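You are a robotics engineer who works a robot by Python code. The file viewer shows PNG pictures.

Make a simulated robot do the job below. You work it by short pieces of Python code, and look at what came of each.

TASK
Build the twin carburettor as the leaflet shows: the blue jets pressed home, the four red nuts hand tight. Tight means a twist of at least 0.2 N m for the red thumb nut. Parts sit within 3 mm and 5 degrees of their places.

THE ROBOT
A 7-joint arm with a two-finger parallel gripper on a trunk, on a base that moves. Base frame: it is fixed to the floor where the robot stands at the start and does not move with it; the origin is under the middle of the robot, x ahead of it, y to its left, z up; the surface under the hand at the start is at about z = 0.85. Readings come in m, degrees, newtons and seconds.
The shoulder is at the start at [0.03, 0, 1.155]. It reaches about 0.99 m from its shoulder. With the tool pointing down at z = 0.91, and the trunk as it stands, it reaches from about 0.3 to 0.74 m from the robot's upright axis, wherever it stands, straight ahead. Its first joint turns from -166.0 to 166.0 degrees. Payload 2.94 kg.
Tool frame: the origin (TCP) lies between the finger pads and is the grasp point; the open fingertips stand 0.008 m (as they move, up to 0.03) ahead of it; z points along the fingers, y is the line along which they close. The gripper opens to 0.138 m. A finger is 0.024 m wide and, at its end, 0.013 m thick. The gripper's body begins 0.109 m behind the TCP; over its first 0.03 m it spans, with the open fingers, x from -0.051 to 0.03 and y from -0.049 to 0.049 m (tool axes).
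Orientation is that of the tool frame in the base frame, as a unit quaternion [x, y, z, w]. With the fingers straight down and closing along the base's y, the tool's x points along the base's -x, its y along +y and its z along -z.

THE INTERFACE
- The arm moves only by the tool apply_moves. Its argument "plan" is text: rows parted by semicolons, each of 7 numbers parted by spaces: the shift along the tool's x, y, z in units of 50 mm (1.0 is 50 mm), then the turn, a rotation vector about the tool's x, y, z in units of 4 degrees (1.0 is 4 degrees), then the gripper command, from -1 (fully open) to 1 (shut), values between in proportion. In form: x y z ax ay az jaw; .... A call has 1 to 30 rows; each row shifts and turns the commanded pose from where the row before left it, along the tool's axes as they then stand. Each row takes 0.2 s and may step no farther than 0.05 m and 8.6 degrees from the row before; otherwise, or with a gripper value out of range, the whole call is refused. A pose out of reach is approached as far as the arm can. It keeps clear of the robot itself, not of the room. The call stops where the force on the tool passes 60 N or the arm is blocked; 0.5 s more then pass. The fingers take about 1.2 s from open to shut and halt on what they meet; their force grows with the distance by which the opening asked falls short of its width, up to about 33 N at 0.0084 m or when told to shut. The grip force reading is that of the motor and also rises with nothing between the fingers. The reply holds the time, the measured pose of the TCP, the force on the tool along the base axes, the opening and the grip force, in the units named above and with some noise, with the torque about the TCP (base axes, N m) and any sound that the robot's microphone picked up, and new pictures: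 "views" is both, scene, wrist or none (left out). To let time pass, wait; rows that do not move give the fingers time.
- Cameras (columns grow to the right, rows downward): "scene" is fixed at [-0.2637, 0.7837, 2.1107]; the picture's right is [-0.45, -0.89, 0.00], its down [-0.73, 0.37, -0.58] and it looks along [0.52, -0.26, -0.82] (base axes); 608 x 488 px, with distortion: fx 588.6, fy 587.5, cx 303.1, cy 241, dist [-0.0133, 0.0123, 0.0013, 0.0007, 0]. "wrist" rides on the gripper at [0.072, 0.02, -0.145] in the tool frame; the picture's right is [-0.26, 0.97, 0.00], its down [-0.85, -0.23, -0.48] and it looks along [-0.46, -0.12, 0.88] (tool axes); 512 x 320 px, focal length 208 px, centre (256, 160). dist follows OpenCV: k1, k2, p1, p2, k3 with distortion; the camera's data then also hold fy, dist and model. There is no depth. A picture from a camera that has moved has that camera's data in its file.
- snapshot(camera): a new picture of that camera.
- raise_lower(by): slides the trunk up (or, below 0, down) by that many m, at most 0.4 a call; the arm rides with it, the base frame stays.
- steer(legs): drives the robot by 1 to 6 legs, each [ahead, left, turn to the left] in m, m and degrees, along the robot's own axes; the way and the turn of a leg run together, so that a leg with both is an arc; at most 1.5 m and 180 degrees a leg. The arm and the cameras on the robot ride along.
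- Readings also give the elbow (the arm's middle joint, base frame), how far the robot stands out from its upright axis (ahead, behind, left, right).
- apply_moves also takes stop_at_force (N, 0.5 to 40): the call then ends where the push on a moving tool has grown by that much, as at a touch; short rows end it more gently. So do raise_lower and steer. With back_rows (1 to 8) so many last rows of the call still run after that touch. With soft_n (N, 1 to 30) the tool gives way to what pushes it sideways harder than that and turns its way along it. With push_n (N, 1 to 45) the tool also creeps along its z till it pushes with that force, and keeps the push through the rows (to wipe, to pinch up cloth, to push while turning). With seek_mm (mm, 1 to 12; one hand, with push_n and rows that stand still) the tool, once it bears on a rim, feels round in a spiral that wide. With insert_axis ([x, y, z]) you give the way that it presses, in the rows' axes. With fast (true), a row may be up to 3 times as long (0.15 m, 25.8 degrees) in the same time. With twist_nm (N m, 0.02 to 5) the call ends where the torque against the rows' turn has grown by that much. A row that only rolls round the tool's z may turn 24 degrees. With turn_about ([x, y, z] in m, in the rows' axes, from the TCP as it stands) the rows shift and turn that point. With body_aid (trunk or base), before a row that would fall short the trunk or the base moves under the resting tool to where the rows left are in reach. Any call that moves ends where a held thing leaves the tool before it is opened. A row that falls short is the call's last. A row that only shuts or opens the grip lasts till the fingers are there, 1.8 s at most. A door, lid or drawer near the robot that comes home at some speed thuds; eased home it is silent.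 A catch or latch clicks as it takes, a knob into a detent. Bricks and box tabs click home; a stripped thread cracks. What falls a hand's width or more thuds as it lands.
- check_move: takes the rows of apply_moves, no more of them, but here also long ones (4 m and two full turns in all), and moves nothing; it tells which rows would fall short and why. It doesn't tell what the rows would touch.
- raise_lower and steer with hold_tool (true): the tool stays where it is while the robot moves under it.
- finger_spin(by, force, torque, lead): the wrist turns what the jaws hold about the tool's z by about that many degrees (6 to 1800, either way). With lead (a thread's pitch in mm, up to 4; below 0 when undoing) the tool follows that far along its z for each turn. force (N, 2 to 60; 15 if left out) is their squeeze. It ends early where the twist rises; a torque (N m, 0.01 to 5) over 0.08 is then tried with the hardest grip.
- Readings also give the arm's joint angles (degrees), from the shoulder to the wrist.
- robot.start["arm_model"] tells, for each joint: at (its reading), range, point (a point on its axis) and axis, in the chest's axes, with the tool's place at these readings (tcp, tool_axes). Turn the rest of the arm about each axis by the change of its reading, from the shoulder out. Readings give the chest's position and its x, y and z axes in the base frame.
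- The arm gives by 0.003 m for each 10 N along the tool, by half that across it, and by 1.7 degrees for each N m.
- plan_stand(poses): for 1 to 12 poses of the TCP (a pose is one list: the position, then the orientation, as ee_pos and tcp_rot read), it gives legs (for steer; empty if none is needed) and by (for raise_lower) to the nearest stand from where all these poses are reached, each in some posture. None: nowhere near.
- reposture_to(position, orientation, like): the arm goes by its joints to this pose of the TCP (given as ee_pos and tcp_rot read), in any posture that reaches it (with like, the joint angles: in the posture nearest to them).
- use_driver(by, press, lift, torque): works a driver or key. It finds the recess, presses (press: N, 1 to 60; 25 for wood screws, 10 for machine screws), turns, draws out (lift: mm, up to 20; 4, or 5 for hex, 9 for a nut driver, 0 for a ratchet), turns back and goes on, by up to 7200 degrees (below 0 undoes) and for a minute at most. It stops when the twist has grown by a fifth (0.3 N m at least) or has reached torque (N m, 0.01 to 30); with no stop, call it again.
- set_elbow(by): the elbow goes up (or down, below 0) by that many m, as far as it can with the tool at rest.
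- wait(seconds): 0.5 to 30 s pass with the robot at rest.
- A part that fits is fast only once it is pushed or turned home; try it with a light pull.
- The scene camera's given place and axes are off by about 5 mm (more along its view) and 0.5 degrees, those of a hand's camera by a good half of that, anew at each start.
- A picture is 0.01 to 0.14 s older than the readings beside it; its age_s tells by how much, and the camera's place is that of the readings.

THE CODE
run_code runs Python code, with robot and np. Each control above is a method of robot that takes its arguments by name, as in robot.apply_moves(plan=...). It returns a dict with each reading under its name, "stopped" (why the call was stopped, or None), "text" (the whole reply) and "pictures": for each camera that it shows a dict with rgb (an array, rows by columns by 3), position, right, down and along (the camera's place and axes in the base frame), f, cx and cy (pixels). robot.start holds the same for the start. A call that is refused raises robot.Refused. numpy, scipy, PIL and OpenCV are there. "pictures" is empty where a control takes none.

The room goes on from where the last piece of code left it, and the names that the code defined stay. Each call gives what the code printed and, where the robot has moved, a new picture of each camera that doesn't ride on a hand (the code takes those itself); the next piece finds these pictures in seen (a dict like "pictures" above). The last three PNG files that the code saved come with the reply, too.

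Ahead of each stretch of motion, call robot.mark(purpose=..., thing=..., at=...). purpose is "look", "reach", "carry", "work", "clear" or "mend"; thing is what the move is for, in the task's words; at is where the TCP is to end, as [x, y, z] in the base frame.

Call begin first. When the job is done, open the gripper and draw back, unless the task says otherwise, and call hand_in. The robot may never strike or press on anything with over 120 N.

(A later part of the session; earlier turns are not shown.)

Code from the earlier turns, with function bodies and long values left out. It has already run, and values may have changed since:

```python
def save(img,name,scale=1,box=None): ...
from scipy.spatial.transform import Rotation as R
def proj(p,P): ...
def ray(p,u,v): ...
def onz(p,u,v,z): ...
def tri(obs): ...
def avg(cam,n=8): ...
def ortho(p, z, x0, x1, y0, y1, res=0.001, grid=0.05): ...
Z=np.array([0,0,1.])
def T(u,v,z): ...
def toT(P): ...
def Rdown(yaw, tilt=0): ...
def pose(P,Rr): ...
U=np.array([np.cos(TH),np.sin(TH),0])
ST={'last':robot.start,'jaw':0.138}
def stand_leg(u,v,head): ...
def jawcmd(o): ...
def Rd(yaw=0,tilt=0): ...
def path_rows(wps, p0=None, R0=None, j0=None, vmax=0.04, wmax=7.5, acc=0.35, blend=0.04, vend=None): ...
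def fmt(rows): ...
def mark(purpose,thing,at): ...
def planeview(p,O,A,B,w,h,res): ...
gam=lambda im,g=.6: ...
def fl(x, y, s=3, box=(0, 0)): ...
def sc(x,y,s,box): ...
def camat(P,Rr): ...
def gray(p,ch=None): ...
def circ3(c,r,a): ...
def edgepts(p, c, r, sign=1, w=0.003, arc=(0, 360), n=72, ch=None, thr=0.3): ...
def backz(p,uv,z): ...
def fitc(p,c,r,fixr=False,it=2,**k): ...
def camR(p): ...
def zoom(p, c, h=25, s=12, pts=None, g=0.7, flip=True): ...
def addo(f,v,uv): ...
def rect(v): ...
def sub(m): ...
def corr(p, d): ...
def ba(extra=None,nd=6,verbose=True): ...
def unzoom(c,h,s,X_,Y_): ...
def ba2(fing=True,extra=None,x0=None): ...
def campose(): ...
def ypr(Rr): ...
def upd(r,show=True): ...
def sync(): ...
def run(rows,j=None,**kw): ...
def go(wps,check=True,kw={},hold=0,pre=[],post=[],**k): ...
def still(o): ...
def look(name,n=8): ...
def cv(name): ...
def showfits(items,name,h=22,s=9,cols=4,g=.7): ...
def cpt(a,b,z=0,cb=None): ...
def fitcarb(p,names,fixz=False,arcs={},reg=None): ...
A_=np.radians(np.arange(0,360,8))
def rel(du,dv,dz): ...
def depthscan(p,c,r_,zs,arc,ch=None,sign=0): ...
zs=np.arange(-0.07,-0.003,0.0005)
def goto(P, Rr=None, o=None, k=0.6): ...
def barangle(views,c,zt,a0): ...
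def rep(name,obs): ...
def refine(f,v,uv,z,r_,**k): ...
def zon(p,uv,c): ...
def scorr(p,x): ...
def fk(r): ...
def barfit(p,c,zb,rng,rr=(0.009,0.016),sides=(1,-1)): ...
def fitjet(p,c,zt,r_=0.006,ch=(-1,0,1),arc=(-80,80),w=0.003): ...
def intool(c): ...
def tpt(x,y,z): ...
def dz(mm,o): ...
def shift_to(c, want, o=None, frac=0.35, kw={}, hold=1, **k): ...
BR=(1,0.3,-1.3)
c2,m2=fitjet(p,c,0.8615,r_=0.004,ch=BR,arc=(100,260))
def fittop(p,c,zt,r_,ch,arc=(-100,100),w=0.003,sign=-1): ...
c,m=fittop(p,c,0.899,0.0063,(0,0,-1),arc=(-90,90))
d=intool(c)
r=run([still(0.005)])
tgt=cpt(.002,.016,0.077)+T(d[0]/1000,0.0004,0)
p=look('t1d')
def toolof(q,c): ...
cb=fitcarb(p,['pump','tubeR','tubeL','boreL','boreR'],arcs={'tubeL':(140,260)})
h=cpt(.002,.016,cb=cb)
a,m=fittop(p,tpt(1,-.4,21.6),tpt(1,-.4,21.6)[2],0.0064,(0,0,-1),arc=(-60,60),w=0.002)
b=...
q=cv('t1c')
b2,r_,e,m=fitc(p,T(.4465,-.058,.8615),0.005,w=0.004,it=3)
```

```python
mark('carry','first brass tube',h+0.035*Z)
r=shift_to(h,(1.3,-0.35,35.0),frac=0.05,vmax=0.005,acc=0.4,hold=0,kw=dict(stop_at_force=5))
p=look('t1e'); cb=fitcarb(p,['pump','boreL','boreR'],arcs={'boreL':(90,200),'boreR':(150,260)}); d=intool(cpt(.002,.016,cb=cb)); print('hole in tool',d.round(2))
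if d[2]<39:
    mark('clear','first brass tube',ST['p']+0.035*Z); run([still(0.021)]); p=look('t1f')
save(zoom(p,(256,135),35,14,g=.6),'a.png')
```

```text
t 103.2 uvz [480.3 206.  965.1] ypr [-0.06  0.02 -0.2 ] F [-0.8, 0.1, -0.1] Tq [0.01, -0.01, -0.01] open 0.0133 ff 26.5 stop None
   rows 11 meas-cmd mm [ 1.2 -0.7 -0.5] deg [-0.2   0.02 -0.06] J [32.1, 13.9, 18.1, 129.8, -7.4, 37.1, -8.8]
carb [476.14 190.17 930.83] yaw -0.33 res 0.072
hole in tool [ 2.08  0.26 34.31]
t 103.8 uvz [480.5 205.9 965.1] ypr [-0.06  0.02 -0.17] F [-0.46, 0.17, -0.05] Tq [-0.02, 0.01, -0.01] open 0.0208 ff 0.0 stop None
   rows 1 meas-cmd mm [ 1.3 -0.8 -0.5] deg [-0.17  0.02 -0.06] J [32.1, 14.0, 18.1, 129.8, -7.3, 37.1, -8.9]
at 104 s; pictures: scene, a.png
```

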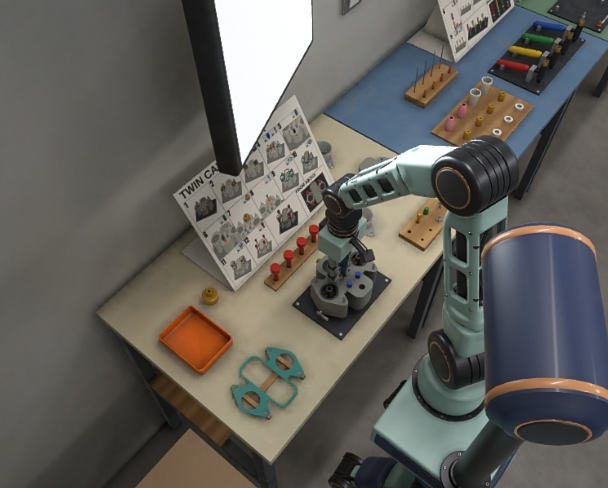

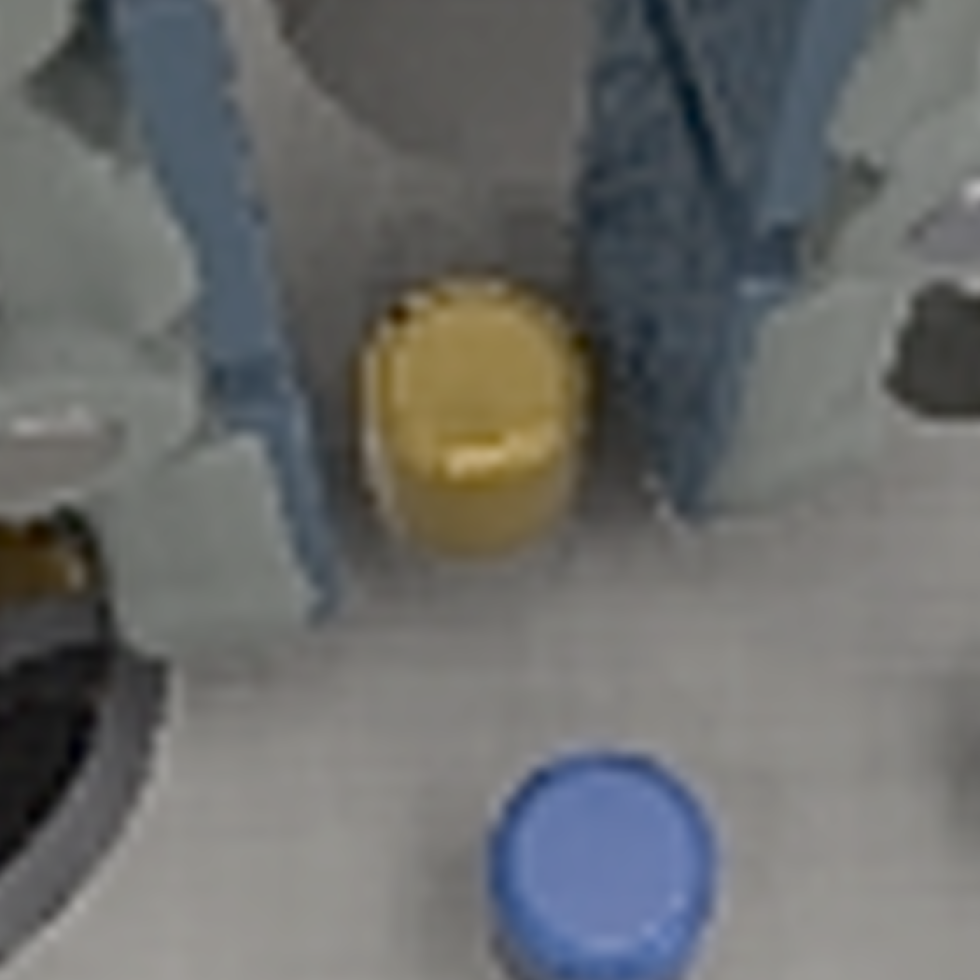

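```python
def blend(k=0.35):
    ST['pc']=ST['pc']+k*(ST['p']-ST['pc']); ST['Rc']=R.from_rotvec(0.25*(ST['R']*ST['Rc'].inv()).as_rotvec())*ST['Rc']
ST['pc']=ST['pc']+T(0.0016,-0.0003,0.0002)
tgt=T(0.4446,-0.0992,0.940)
mark('reach','second brass tube',tgt)
go([(rel(0,0,42),),(T(0.462,0.06,1.003),Rd()),(tgt+0.04*Z,Rd(),0.024),(tgt,)],hold=2,blend=0.022,vend=0.25); blend()
p=look('t2')
c,m=fittop(p,tgt,0.899,0.0064,(0,0,-1),arc=(-90,90)); d=intool(c); print(d.round(1),m)
save(zoom(p,(256,140),35,14,proj(p,circ3(c,.0064,A_)),g=.6),'c.png')
assert np.linalg.norm(d[:2])<4 and m<0.25
mark('reach','second brass tube',np.r_[c[:2],0.920])
shift_to(c,(0,-0.4,21),0.021,vmax=0.012,hold=2); blend()
p=look('t2b'); c,m=fittop(p,c,0.899,0.0064,(0,0,-1),arc=(-90,90)); d=intool(c); print(d.round(1),m)
assert abs(d[0])<2.5 and abs(d[1]+.4)<1.5 and m<0.25
r=run([still(0.005)]); assert 0.010<r['opening']<0.0145
p=look('t2c')
tgt=cpt(.002,-.016,0.077)+T(d[0]/1000,0.0004,0)
mark('carry','second brass tube',tgt)
go([(rel(0,0,70),),(T(0.465,0.05,1.045),),(tgt+0.033*Z,),(tgt,)],hold=3,blend=0.022,vend=0.25); blend()
p=look('t2d')
cb=fitcarb(p,['pump','tubeR','boreL','boreR'],arcs={'tubeR':(130,240),'boreR':(150,290)})
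h=cpt(.002,-.016,cb=cb); print('hole',intool(h).round(2))
a,m=fittop(p,tpt(*d),tpt(*d)[2],0.0064,(0,0,-1),arc=(-60,60),w=0.002); print('top',intool(a).round(2),m)
b,m=fittop(p,tpt(d[0],-.4,d[2]+48.5),tpt(d[0],-.4,d[2]+48.5)[2],0.004,(1,1,0),arc=(130,240),w=0.0018); print('tip',intool(b).round(2),m)
save(zoom(p,(256,125),20,24,np.vstack([proj(p,circ3(h,.00485,A_[::2])),proj(p,circ3(a,.0064,A_[::2])),proj(p,circ3(b,.004,A_[::2]))]),g=.6),'a.png')
```

```text
t 106.9 uvz [444.7 -97.5 938.1] ypr [-0.06 -0.24 -0.15] F [-0.15, 0.12, 0.14] Tq [-0.01, -0.04, 0.0] open 0.0231 ff 0.1 stop None
   rows 14 meas-cmd mm [ 0.1  1.7 -1.9] deg [-0.15 -0.24 -0.06] J [58.9, 34.5, 8.2, 100.8, -6.4, 44.8, -47.9]
[-0.4 -0.3 39.1] 0.21431336915167304
t 108.1 uvz [445.2 -99.7 922.6] ypr [-0.08 -0.28 -0.22] F [-0.34, -0.07, 0.0] Tq [0.01, 0.0, 0.01] open 0.021 ff 0.0 stop None
   rows 6 meas-cmd mm [ 0.1 -1.1  1.4] deg [-0.18 -0.22 -0.06] J [58.7, 36.2, 7.9, 101.0, -6.6, 42.9, -47.8]
[-1.4  0.2 23.6] 0.13371270533315627
t 108.9 uvz [445.2 -99.7 922.5] ypr [-0.08 -0.28 -0.22] F [-0.21, 0.14, -0.22] Tq [0.0, 0.02, 0.02] open 0.0131 ff 26.0 stop None
   rows 1 meas-cmd mm [ 0.1 -0.7  0.8] deg [-0.14 -0.17 -0.05] J [58.7, 36.2, 7.9, 101.0, -6.6, 42.9, -47.8]
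t 112.0 uvz [ 476.7  175.7 1008.1] ypr [-0.07 -0.09 -0.06] F [0.08, -0.21, -0.27] Tq [-0.03, 0.0, 0.0] open 0.0131 ff 25.4 stop None
   rows 15 meas-cmd mm [-0.6  0.3 -0.2] deg [ 0.03  0.02 -0.04] J [36.7, 9.4, 17.3, 126.5, -4.0, 44.4, -16.9]
carb [476.08 191.22 931.82] yaw -0.37 res 0.079
hole [-1.2  -0.47 76.32]
top [-1.71 -0.56 23.64] 0.12687313607319917
tip [-9.800e-01 -2.000e-02  7.214e+01] 0.043841960938846916
at 112 s; pictures: scene, c.png, a.png
```

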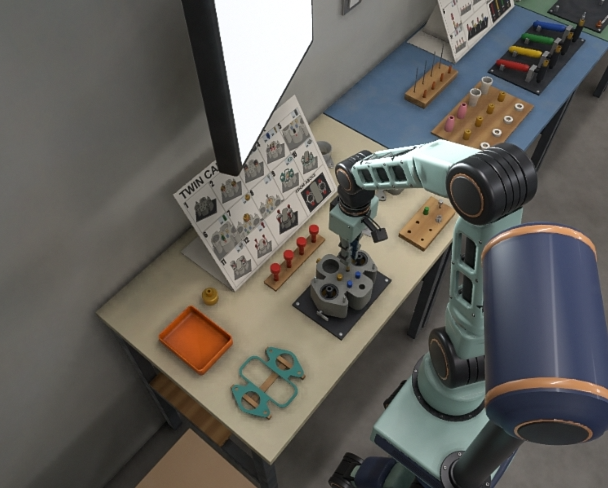

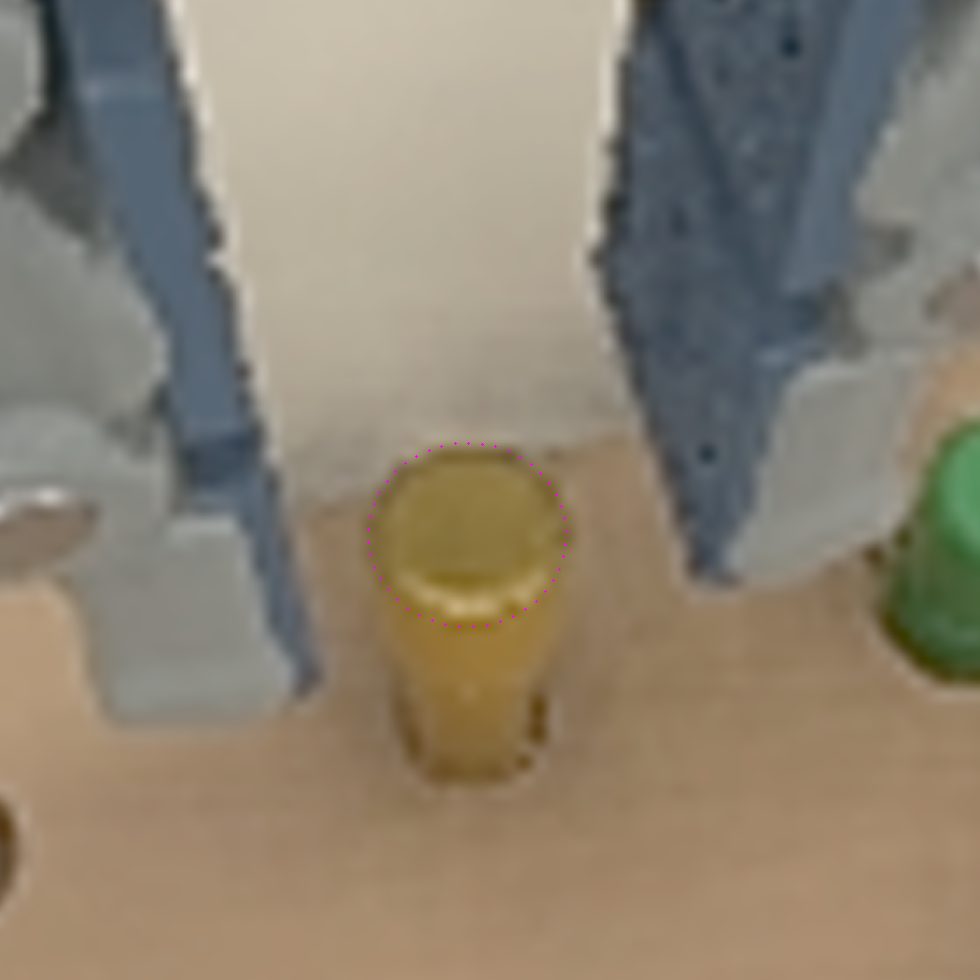

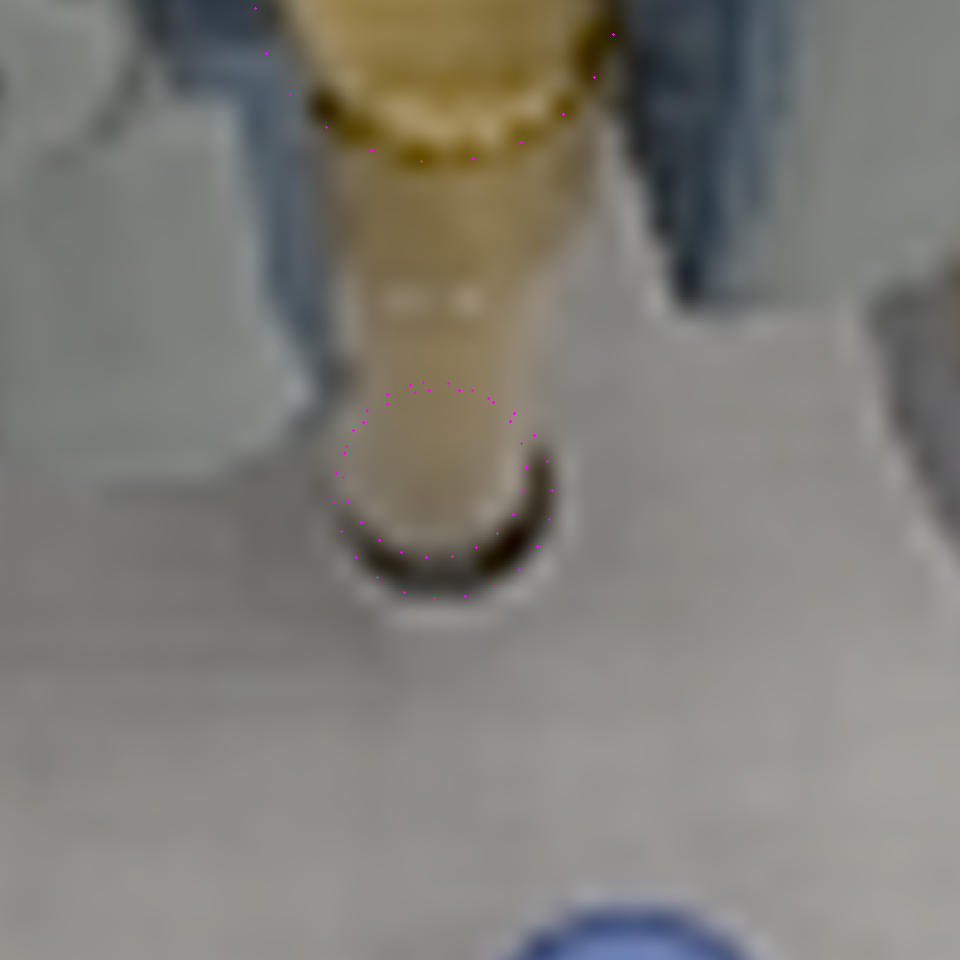

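```python
mark('carry','second brass tube',h+0.036*Z)
r=shift_to(h,(-1.1,-0.2,36.3),frac=0.05,vmax=0.005,acc=0.4,hold=0,kw=dict(stop_at_force=5))
p=look('t2e'); cb=fitcarb(p,['pump','boreL','boreR'],arcs={'boreL':(60,260),'boreR':(150,260)}); d=intool(cpt(.002,-.016,cb=cb)); print('hole in tool',d.round(2))
if d[2]<40:
    mark('clear','second brass tube',ST['p']+0.035*Z); run([still(0.021)]); p=look('t2f')
save(zoom(p,(266,130),45,11,g=.6),'a.png')
ob=[(cv('ringA'),*fl(1258,531)),(cv('j1'),*fl(1003,488)),(cv('ringA4'),*fl(1469,604)),(cv('w0'),*sc(789,252,3,(0,0))),(cv('booA4'),*fl(1135,278))]
Xs,e=tri(ob); print(toT(Xs).round(4),e)
save(np.hstack([zoom(cv(v),proj(cv(v),Xs-0.008*Z),20,10,proj(cv(v),circ3(Xs,.0062,A_[::3])),g=.7) for v in ('ringA','j1','j2','t1')]),'b.png')
q=cv('carb2'); o=depthscan(q,cpt(-.051,0),0.0074,zs,(150,210)); 
save(np.hstack([zoom(cv(v),proj(cv(v),cpt(-.051,0)),16,12,np.vstack([proj(cv(v),circ3(cpt(-.051,0,z,cb=fitcarb(cv(v),['pump','jetL','jetR'])),.0074,A_[::3])) for z in (-.03,)]),g=.4) for v in ('carb2','ringA4','booA4','booB5')]),'c.png')
```

```text
t 114.4 uvz [477.7 174.9 967.4] ypr [-0.01 -0.02 -0.13] F [-0.5, -0.2, -0.2] Tq [0.01, 0.03, -0.02] open 0.0131 ff 24.8 stop None
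   rows 10 meas-cmd mm [ 0.5 -0.4 -0.9] deg [-0.06  0.09  0.03] J [38.7, 14.7, 20.0, 128.5, -8.2, 37.8, -13.1]
carb [476.67 190.33 930.92] yaw -0.33 res 0.07
hole in tool [-0.87 -0.47 36.46]
t 115.0 uvz [477.7 174.9 967.3] ypr [-0.01 -0.03 -0.11] F [0.07, -0.52, -0.03] Tq [0.02, -0.01, -0.02] open 0.0206 ff 0.1 stop None
   rows 1 meas-cmd mm [ 0.5 -0.4 -1. ] deg [-0.03  0.08  0.03] J [38.7, 14.7, 20.0, 128.5, -8.2, 37.8, -13.1]
[ 0.4038 -0.1382  0.8769] [0.3, 0.5, 2.7, 0.6, 1.8]
carb [477.03 191.16 930.6 ] yaw -0.41 res 0.051
carb [477.07 191.28 931.88] yaw -0.21 res 0.067
carb [475.08 189.7  930.15] yaw -0.47 res 0.072
carb [476.64 193.09 931.58] yaw -0.49 res 0.046
at 115 s; pictures: scene, a.png, b.png, c.png
```

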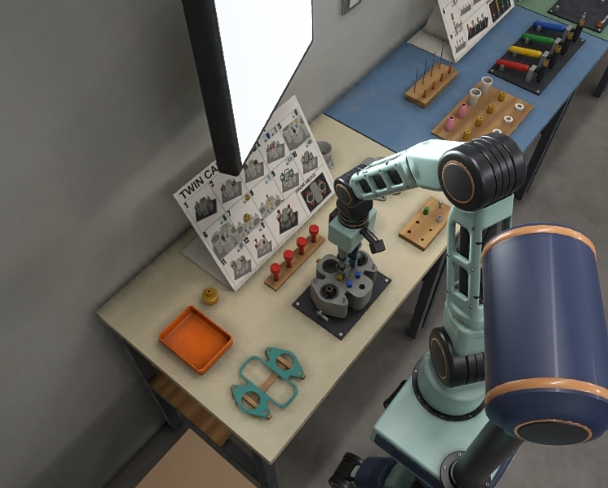

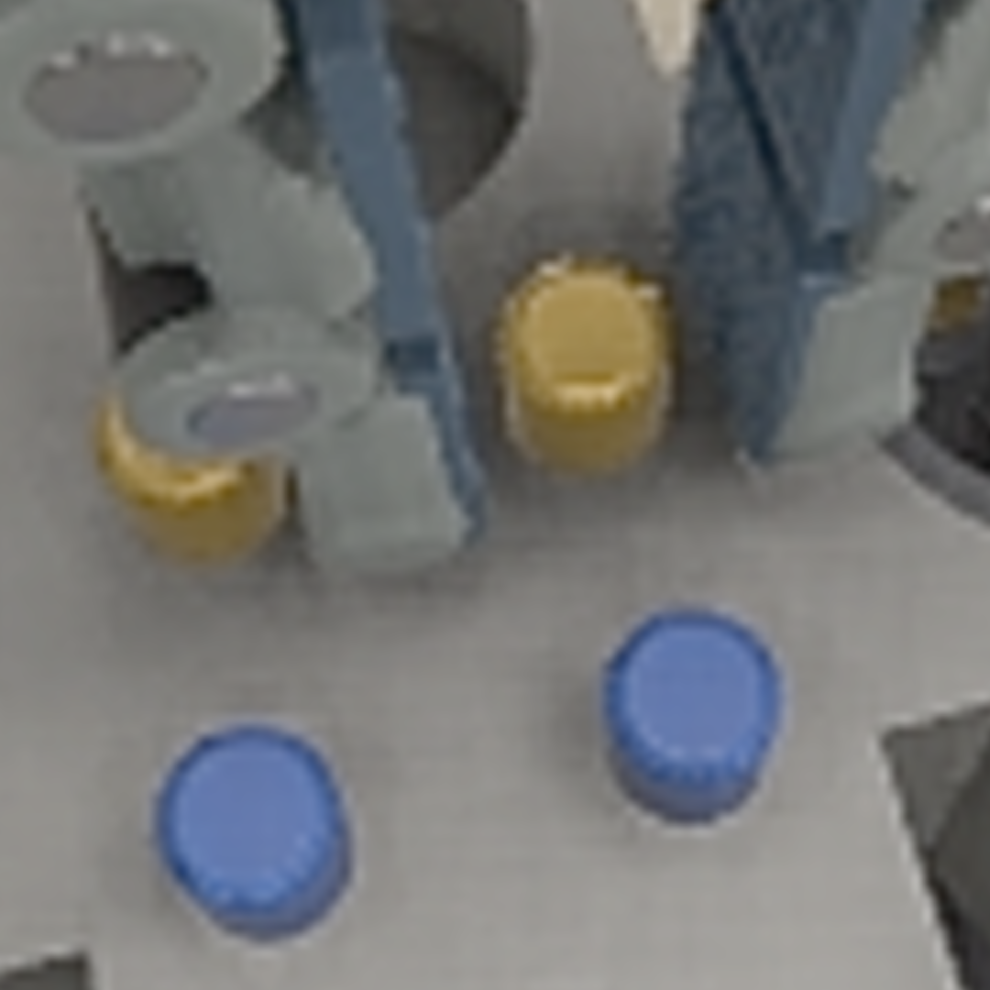

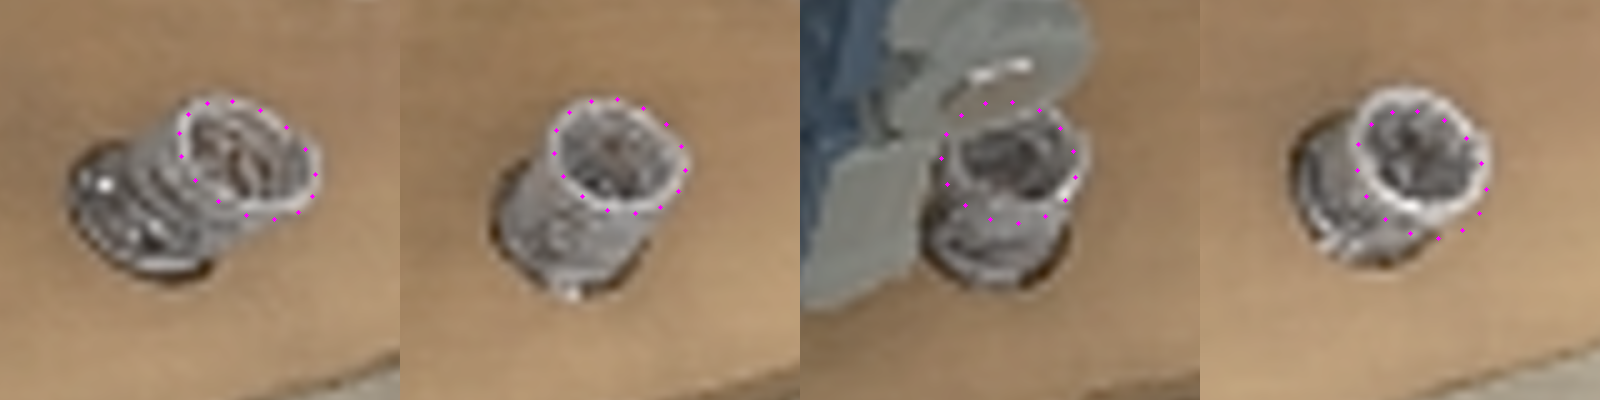

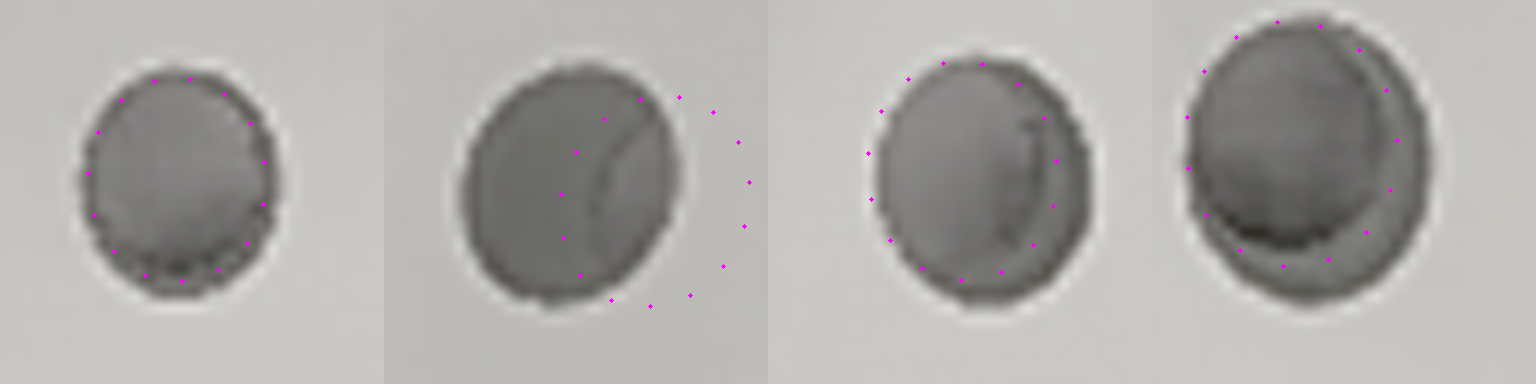

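```python
blend()
tgt=T(0.4045,-0.1388,0.918)
mark('reach','spring',tgt)
go([(rel(0,0,42),),(T(0.455,0.05,1.003),Rd()),(tgt+0.045*Z,Rd(),0.024),(tgt,)],hold=2,blend=0.022,vend=0.25); blend()
p=look('sp')
c,m=fittop(p,tgt,0.877,0.0064,(-1,0,1),arc=(-90,90)); d=intool(c); print(d.round(1),m)
b2,r_,e,m=fitc(p,np.r_[c[:2],.8615],0.0072,w=0.002,ch=(1,0,-1),arc=(90,270),it=3); print('block hole',intool(b2).round(2),r_,m)
save(zoom(p,(256,140),30,16,np.vstack([proj(p,circ3(c,.0064,A_[::2])),proj(p,circ3(b2,r_,A_[::2]))]),g=.6),'a.png')
```

```text
t 118.1 uvz [ 406.1 -137.   919.1] ypr [ 0.07  0.08 -0.08] F [-0.13, -0.13, -0.53] Tq [0.02, 0.0, -0.01] open 0.0243 ff 0.1 stop None
   rows 15 meas-cmd mm [1.6 1.8 1.1] deg [-0.08  0.08  0.07] J [65.4, 38.0, 8.9, 98.5, -8.0, 44.0, -52.9]
[-1.  -1.3 42.1] 0.1357239382748735
block hole [-1.2  -1.31 57.62] 0.0077959962388800715 0.14305311312616098
at 118 s; pictures: scene, a.png
```

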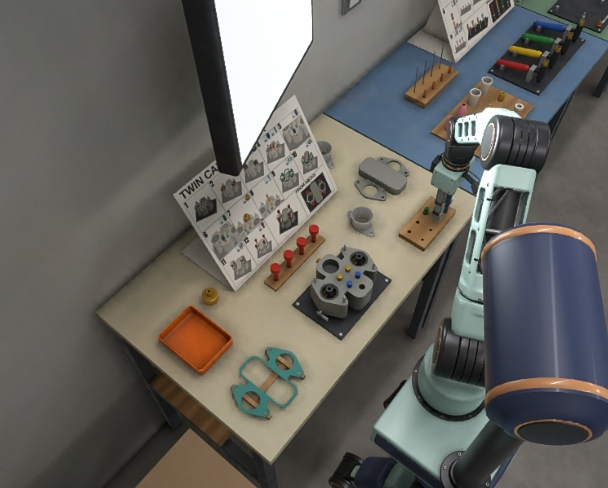

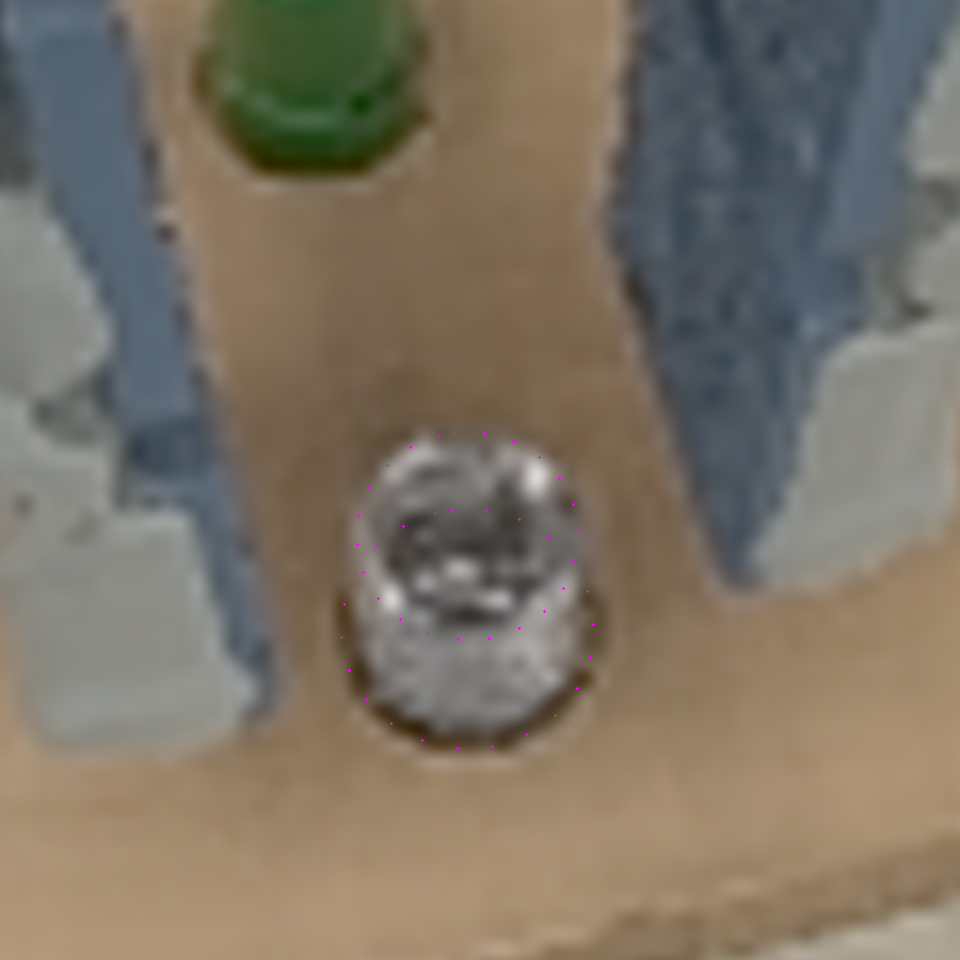

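```python
mark('reach','spring',np.r_[c[:2],0.8985])
shift_to(c,(0,-0.4,21.5),0.021,vmax=0.012,hold=2); blend()
p=look('spb'); c,m=fittop(p,c,0.877,0.0064,(-1,0,1),arc=(-90,90)); d=intool(c); print(d.round(1),m)
assert abs(d[0])<2.5 and abs(d[1]+.4)<1.6 and m<0.3
r=run([still(0.007)]); assert 0.009<r['opening']<0.0150
p=look('spc')
tgt=cpt(-.051,0,0.055)+T(d[0]/1000,0.0004,0)
mark('carry','spring',tgt)
go([(rel(0,0,70),),(T(0.415,0.04,1.025),),(tgt+0.036*Z,),(tgt,)],hold=3,blend=0.022,vend=0.25); blend()
p=look('spd')
cb=fitcarb(p,['pump','boreL','boreR'],arcs={'pump':(110,250),'boreL':(90,200),'boreR':(160,290)})
h=cpt(-.051,0,cb=cb); print('hole',intool(h).round(2))
a,m=fittop(p,tpt(*d),tpt(*d)[2],0.0064,(1,1,1),arc=(-60,60),w=0.002,sign=0); print('top',intool(a).round(2),m)
save(np.hstack([zoom(cv('spc'),(256,132),20,19,g=.6),zoom(p,(256,132),20,19,np.vstack([proj(p,circ3(h,.00737,A_[::2])),proj(p,circ3(tpt(d[0],-.4,d[2]),.0064,A_[::2])),proj(p,circ3(tpt(d[0],-.4,d[2]+25),.0064,A_[::2]))]),g=.6)]),'a.png')
save(p['rgb'][::-1,::-1],'b.png',3)
```

```text
t 119.4 uvz [ 405.4 -139.1  899. ] ypr [-0.01 -0.01 -0.18] F [0.7, -0.43, -0.44] Tq [0.01, -0.02, 0.0] open 0.0208 ff 0.0 stop None
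   rows 6 meas-cmd mm [-0.6  0.   1.2] deg [-0.16 -0.03 -0.03] J [65.1, 40.2, 8.5, 98.5, -8.4, 41.9, -52.7]
[-0.7 -0.1 22. ] 0.2537790597929531
t 120.6 uvz [ 405.5 -139.1  899. ] ypr [-0.01 -0.01 -0.18] F [0.09, 0.0, 0.01] Tq [-0.02, 0.03, -0.05] open 0.0136 ff 18.8 stop None
   rows 1 meas-cmd mm [-0.3 -0.   0.8] deg [-0.12 -0.03 -0.02] J [65.1, 40.2, 8.5, 98.5, -8.4, 41.8, -52.7]
t 124.1 uvz [424.3 192.2 986. ] ypr [ 0.13  0.03 -0.17] F [0.3, 0.1, 0.19] Tq [0.01, 0.02, -0.02] open 0.0136 ff 19.4 stop None
   rows 17 meas-cmd mm [-0.8  0.4 -0.3] deg [-0.11  0.01  0.12] J [41.7, 4.6, 21.4, 137.2, -3.0, 38.5, -18.4]
carb [475.78 190.78 930.84] yaw -0.27 res 0.093
hole [-0.52 -1.05 55.19]
top [ 0.8   0.89 21.97] 0.40256318043805156
at 124 s; pictures: scene, a.png, b.png
```

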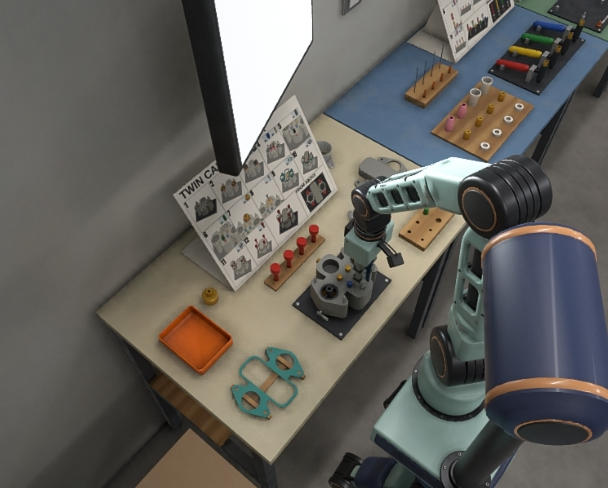

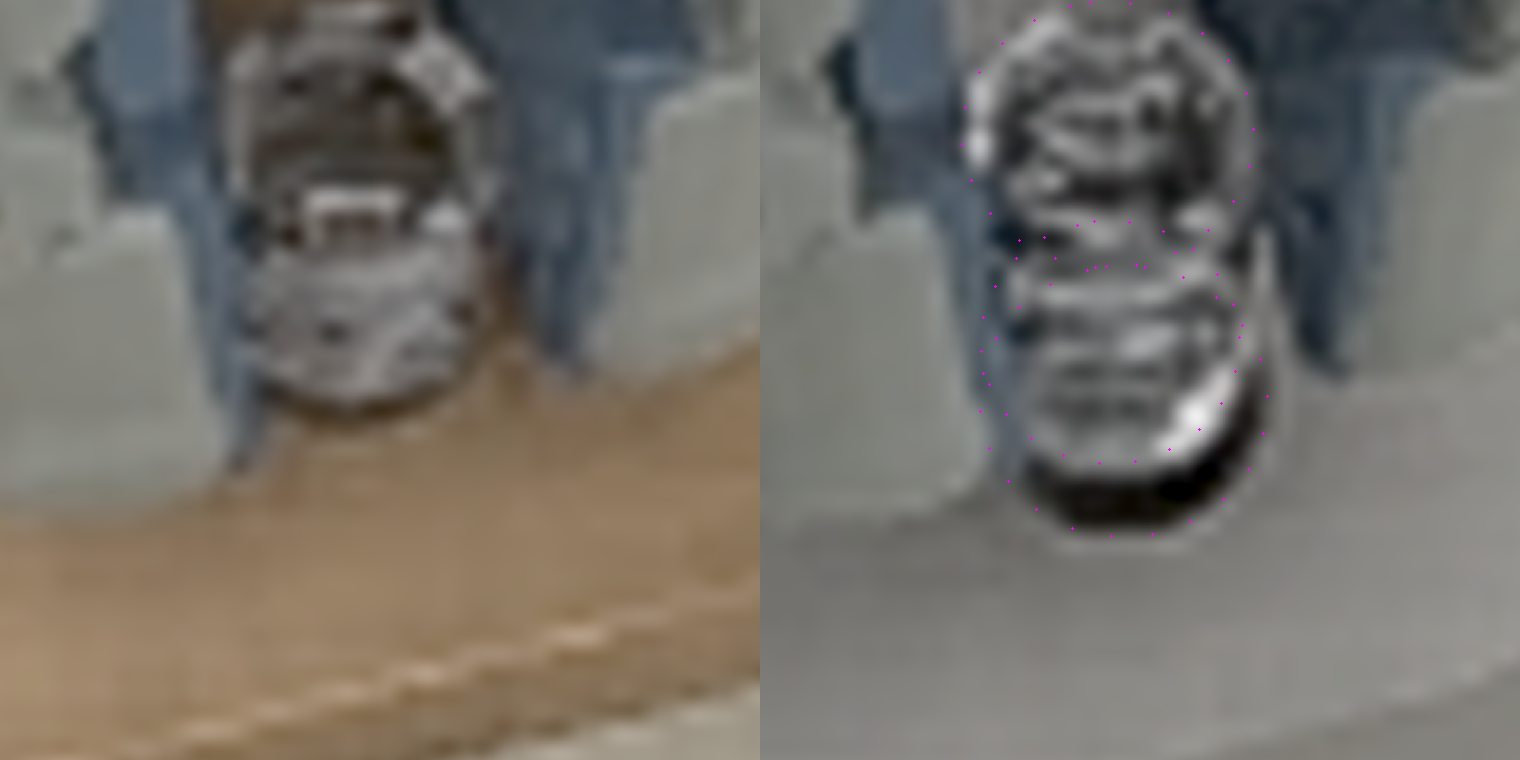

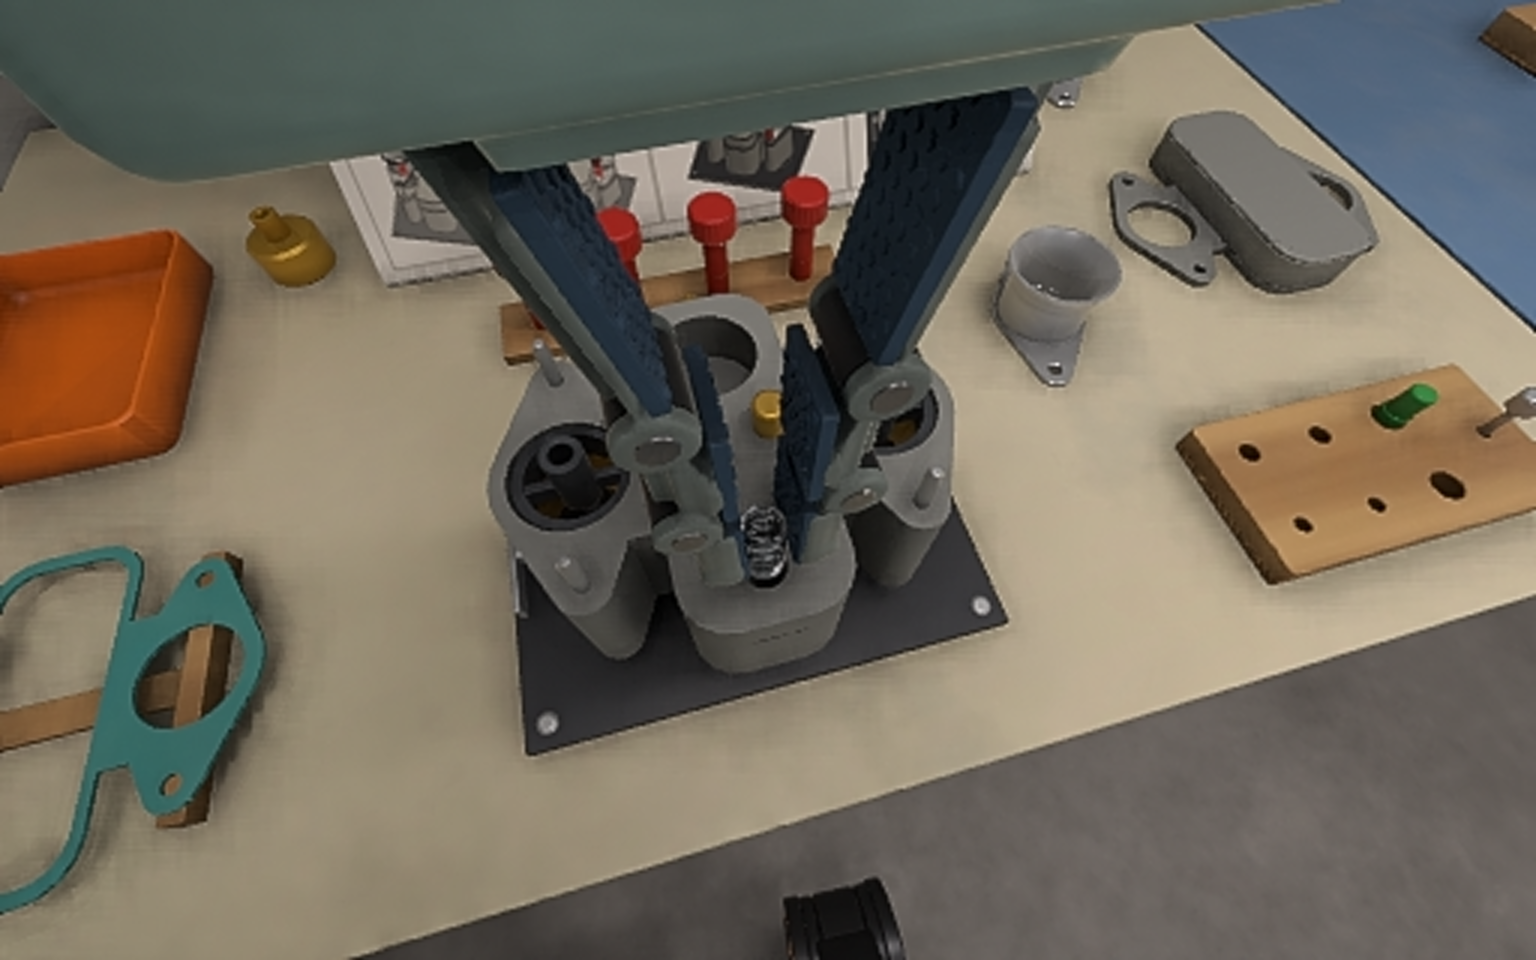

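```python
mark('carry','spring',h+0.033*Z)
r=shift_to(h,(-0.55,-0.45,33.0),frac=0.08,vmax=0.004,acc=0.4,hold=0,kw=dict(stop_at_force=4))
p=look('spe'); cb=fitcarb(p,['pump','boreL','boreR'],arcs={'pump':(130,230),'boreL':(90,200),'boreR':(160,290)}); d=intool(cpt(-.051,0,cb=cb)); print('hole in tool',d.round(2))
if d[2]<38:
    mark('clear','spring',ST['p']+0.035*Z); run([still(0.021)]); p=look('spf')
save(zoom(p,(256,140),30,16,g=.5),'a.png')
```

```text
t 126.2 uvz [424.5 191.9 963.6] ypr [ 0.03  0.1  -0.13] F [-0.1, -0.3, 0.4] Tq [-0.01, 0.04, -0.02] open 0.0136 ff 19.3 stop None
   rows 8 meas-cmd mm [-0.3  0.6 -0.4] deg [-0.04  0.09 -0.01] J [40.9, 8.2, 20.7, 138.4, -5.5, 34.0, -16.2]
carb [476.18 191.79 931.18] yaw -0.43 res 0.104
hole in tool [-0.77  0.34 32.44]
t 126.8 uvz [424.2 192.1 963.8] ypr [ 0.05  0.09 -0.12] F [-0.04, -0.27, 0.28] Tq [0.0, 0.03, -0.03] open 0.0203 ff 0.0 stop None
   rows 1 meas-cmd mm [-0.5  0.8 -0.2] deg [-0.04  0.07  0.01] J [40.9, 8.2, 20.7, 138.4, -5.4, 34.0, -16.3]
at 127 s; pictures: scene, a.png
```

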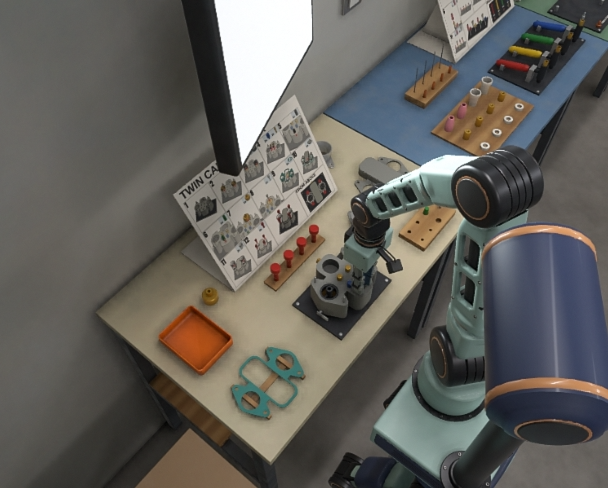

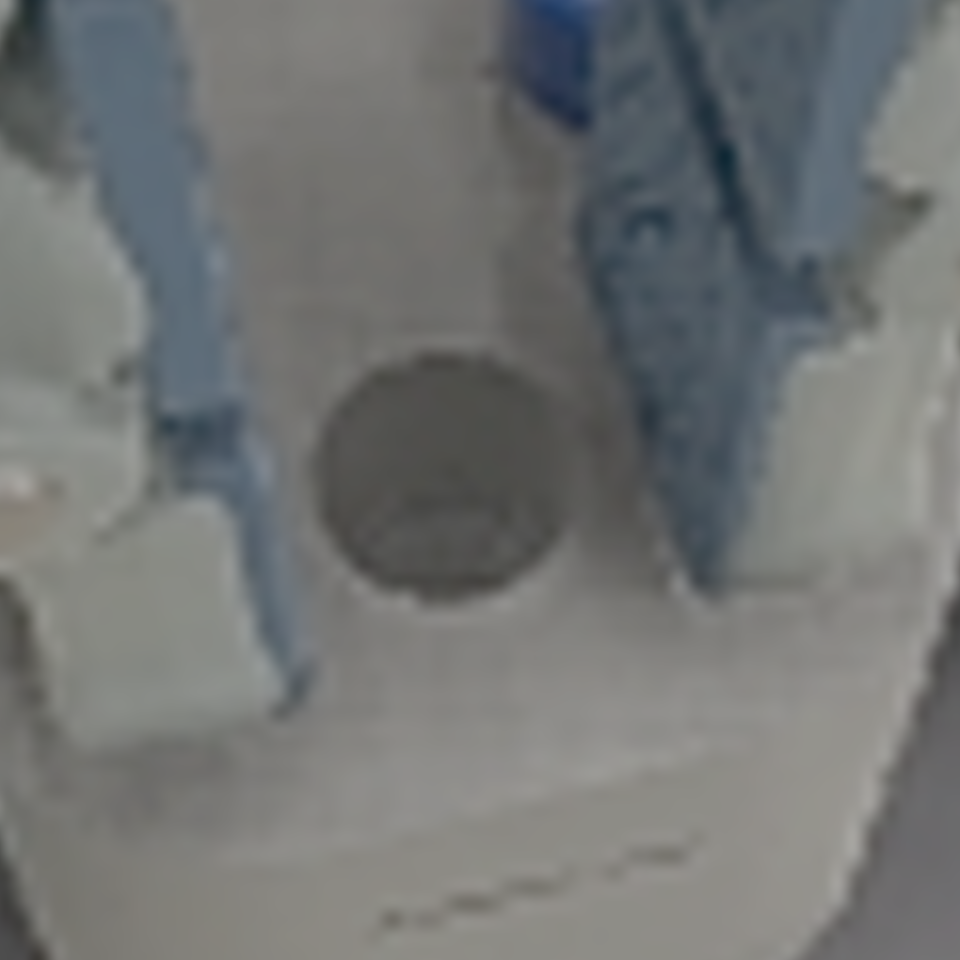

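```python
blend()
tgt=T(0.4448,-0.1388,0.923)
mark('reach','green plunger',tgt)
go([(rel(0,0,44),),(T(0.43,0.05,1.005),Rd()),(tgt+0.045*Z,Rd(),0.024),(tgt,)],hold=2,blend=0.022,vend=0.25); blend()
p=look('gr'); GR=(-1,1.5,-.5)
c,r_,e,m=fitc(p,np.r_[tgt[:2],.882],0.0056,w=0.003,ch=GR,sign=-1,arc=(-90,90),it=3); print('r',r_)
c,m=fittop(p,c,0.882,0.0056,GR,arc=(-90,90)); d=intool(c); print(d.round(1),m)
b2,r_,e,m2=fitc(p,np.r_[c[:2],.8615],0.0075,w=0.002,ch=(1,0,0),arc=(100,260),it=3); print('block hole',intool(b2).round(2),r_,m2)
save(zoom(p,(256,140),30,16,np.vstack([proj(p,circ3(c,.0056,A_[::2])),proj(p,circ3(b2,r_,A_[::2]))]),g=.6),'c.png')
assert np.linalg.norm(d[:2])<4 and m<0.25
mark('reach','green plunger',np.r_[c[:2],0.903])
shift_to(c,(0,-0.4,21),0.020,vmax=0.012,hold=2); blend()
p=look('grb'); c,m=fittop(p,c,0.882,0.0056,GR,arc=(-90,90)); d=intool(c); print(d.round(1),m)
assert abs(d[0])<2.5 and abs(d[1]+.4)<1.5 and m<0.25
r=run([still(0.004)]); assert 0.008<r['opening']<0.0135
p=look('grc')
tgt=cpt(-.051,0,0.059)+T(d[0]/1000,0.0004,0)
mark('carry','green plunger',tgt)
go([(rel(0,0,70),),(T(0.43,0.04,1.028),),(tgt+0.036*Z,),(tgt,)],hold=3,blend=0.022,vend=0.25); blend()
p=look('grd')
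cb=fitcarb(p,['pump','boreL','boreR'],arcs={'pump':(120,240),'boreL':(90,200),'boreR':(160,290)})
h=cpt(-.051,0,cb=cb); print('hole',intool(h).round(2))
a,m=fittop(p,tpt(*d),tpt(*d)[2],0.0056,GR,arc=(-60,60),w=0.002); print('top',intool(a).round(2),m)
b,m=fittop(p,tpt(d[0],-.4,d[2]+31),tpt(d[0],-.4,d[2]+31)[2],0.0067,GR,arc=(140,260),w=0.002); print('foot',intool(b).round(2),m)
save(np.hstack([zoom(cv('grc'),(256,132),20,19,g=.6),zoom(p,(256,132),20,19,np.vstack([proj(p,circ3(h,.00737,A_[::2])),proj(p,circ3(a,.0056,A_[::2])),proj(p,circ3(b,.0067,A_[::2]))]),g=.6)]),'a.png')
```

```text
t 130.0 uvz [ 443.4 -139.9  921. ] ypr [0.05 0.07 0.22] F [0.41, -0.04, -0.51] Tq [0.03, -0.02, 0.01] open 0.0233 ff 0.0 stop None
   rows 15 meas-cmd mm [-1.4 -1.1 -2. ] deg [0.22 0.07 0.05] J [62.9, 40.7, 10.4, 92.7, -9.0, 47.7, -49.2]
r 0.0054302969659936985
[-1.5  1.  39. ] 0.07475533543702291
block hole [-1.89  0.73 59.54] 0.008068898798678417 0.09880104384077468
t 131.3 uvz [ 447.1 -137.5  903.6] ypr [0.08 0.02 0.23] F [-0.25, -0.19, -0.39] Tq [0.01, -0.03, 0.0] open 0.0198 ff 0.0 stop None
   rows 6 meas-cmd mm [ 1.3  0.3 -0.7] deg [ 0.18 -0.    0.06] J [62.2, 42.5, 10.0, 92.9, -9.3, 45.5, -48.6]
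[ 0.9 -1.  21.6] 0.11652906194622266
t 132.5 uvz [ 447.5 -137.8  903.7] ypr [0.08 0.02 0.25] F [0.03, 0.0, -0.08] Tq [-0.02, -0.02, -0.04] open 0.0119 ff 22.8 stop None
   rows 1 meas-cmd mm [ 1.2 -0.2 -0.4] deg [0.15 0.01 0.05] J [62.2, 42.6, 10.0, 92.8, -9.3, 45.6, -48.6]
t 136.0 uvz [426.6 190.4 989.1] ypr [-0.05  0.05  0.22] F [0.07, 0.07, -0.39] Tq [0.01, 0.02, 0.03] open 0.0119 ff 23.3 stop None
   rows 17 meas-cmd mm [-0.  -1.4 -1.2] deg [ 0.12  0.03 -0.08] J [42.4, 4.6, 21.6, 136.6, -2.4, 39.2, -19.4]
carb [476.53 190.72 930.9 ] yaw -0.38 res 0.095
hole [ 1.05  0.41 58.17]
top [ 0.95 -0.19 21.6 ] 0.149258888444425
foot [ 1.59 -0.31 52.6 ] 0.11567822738837476
at 136 s; pictures: scene, c.png, a.png
```

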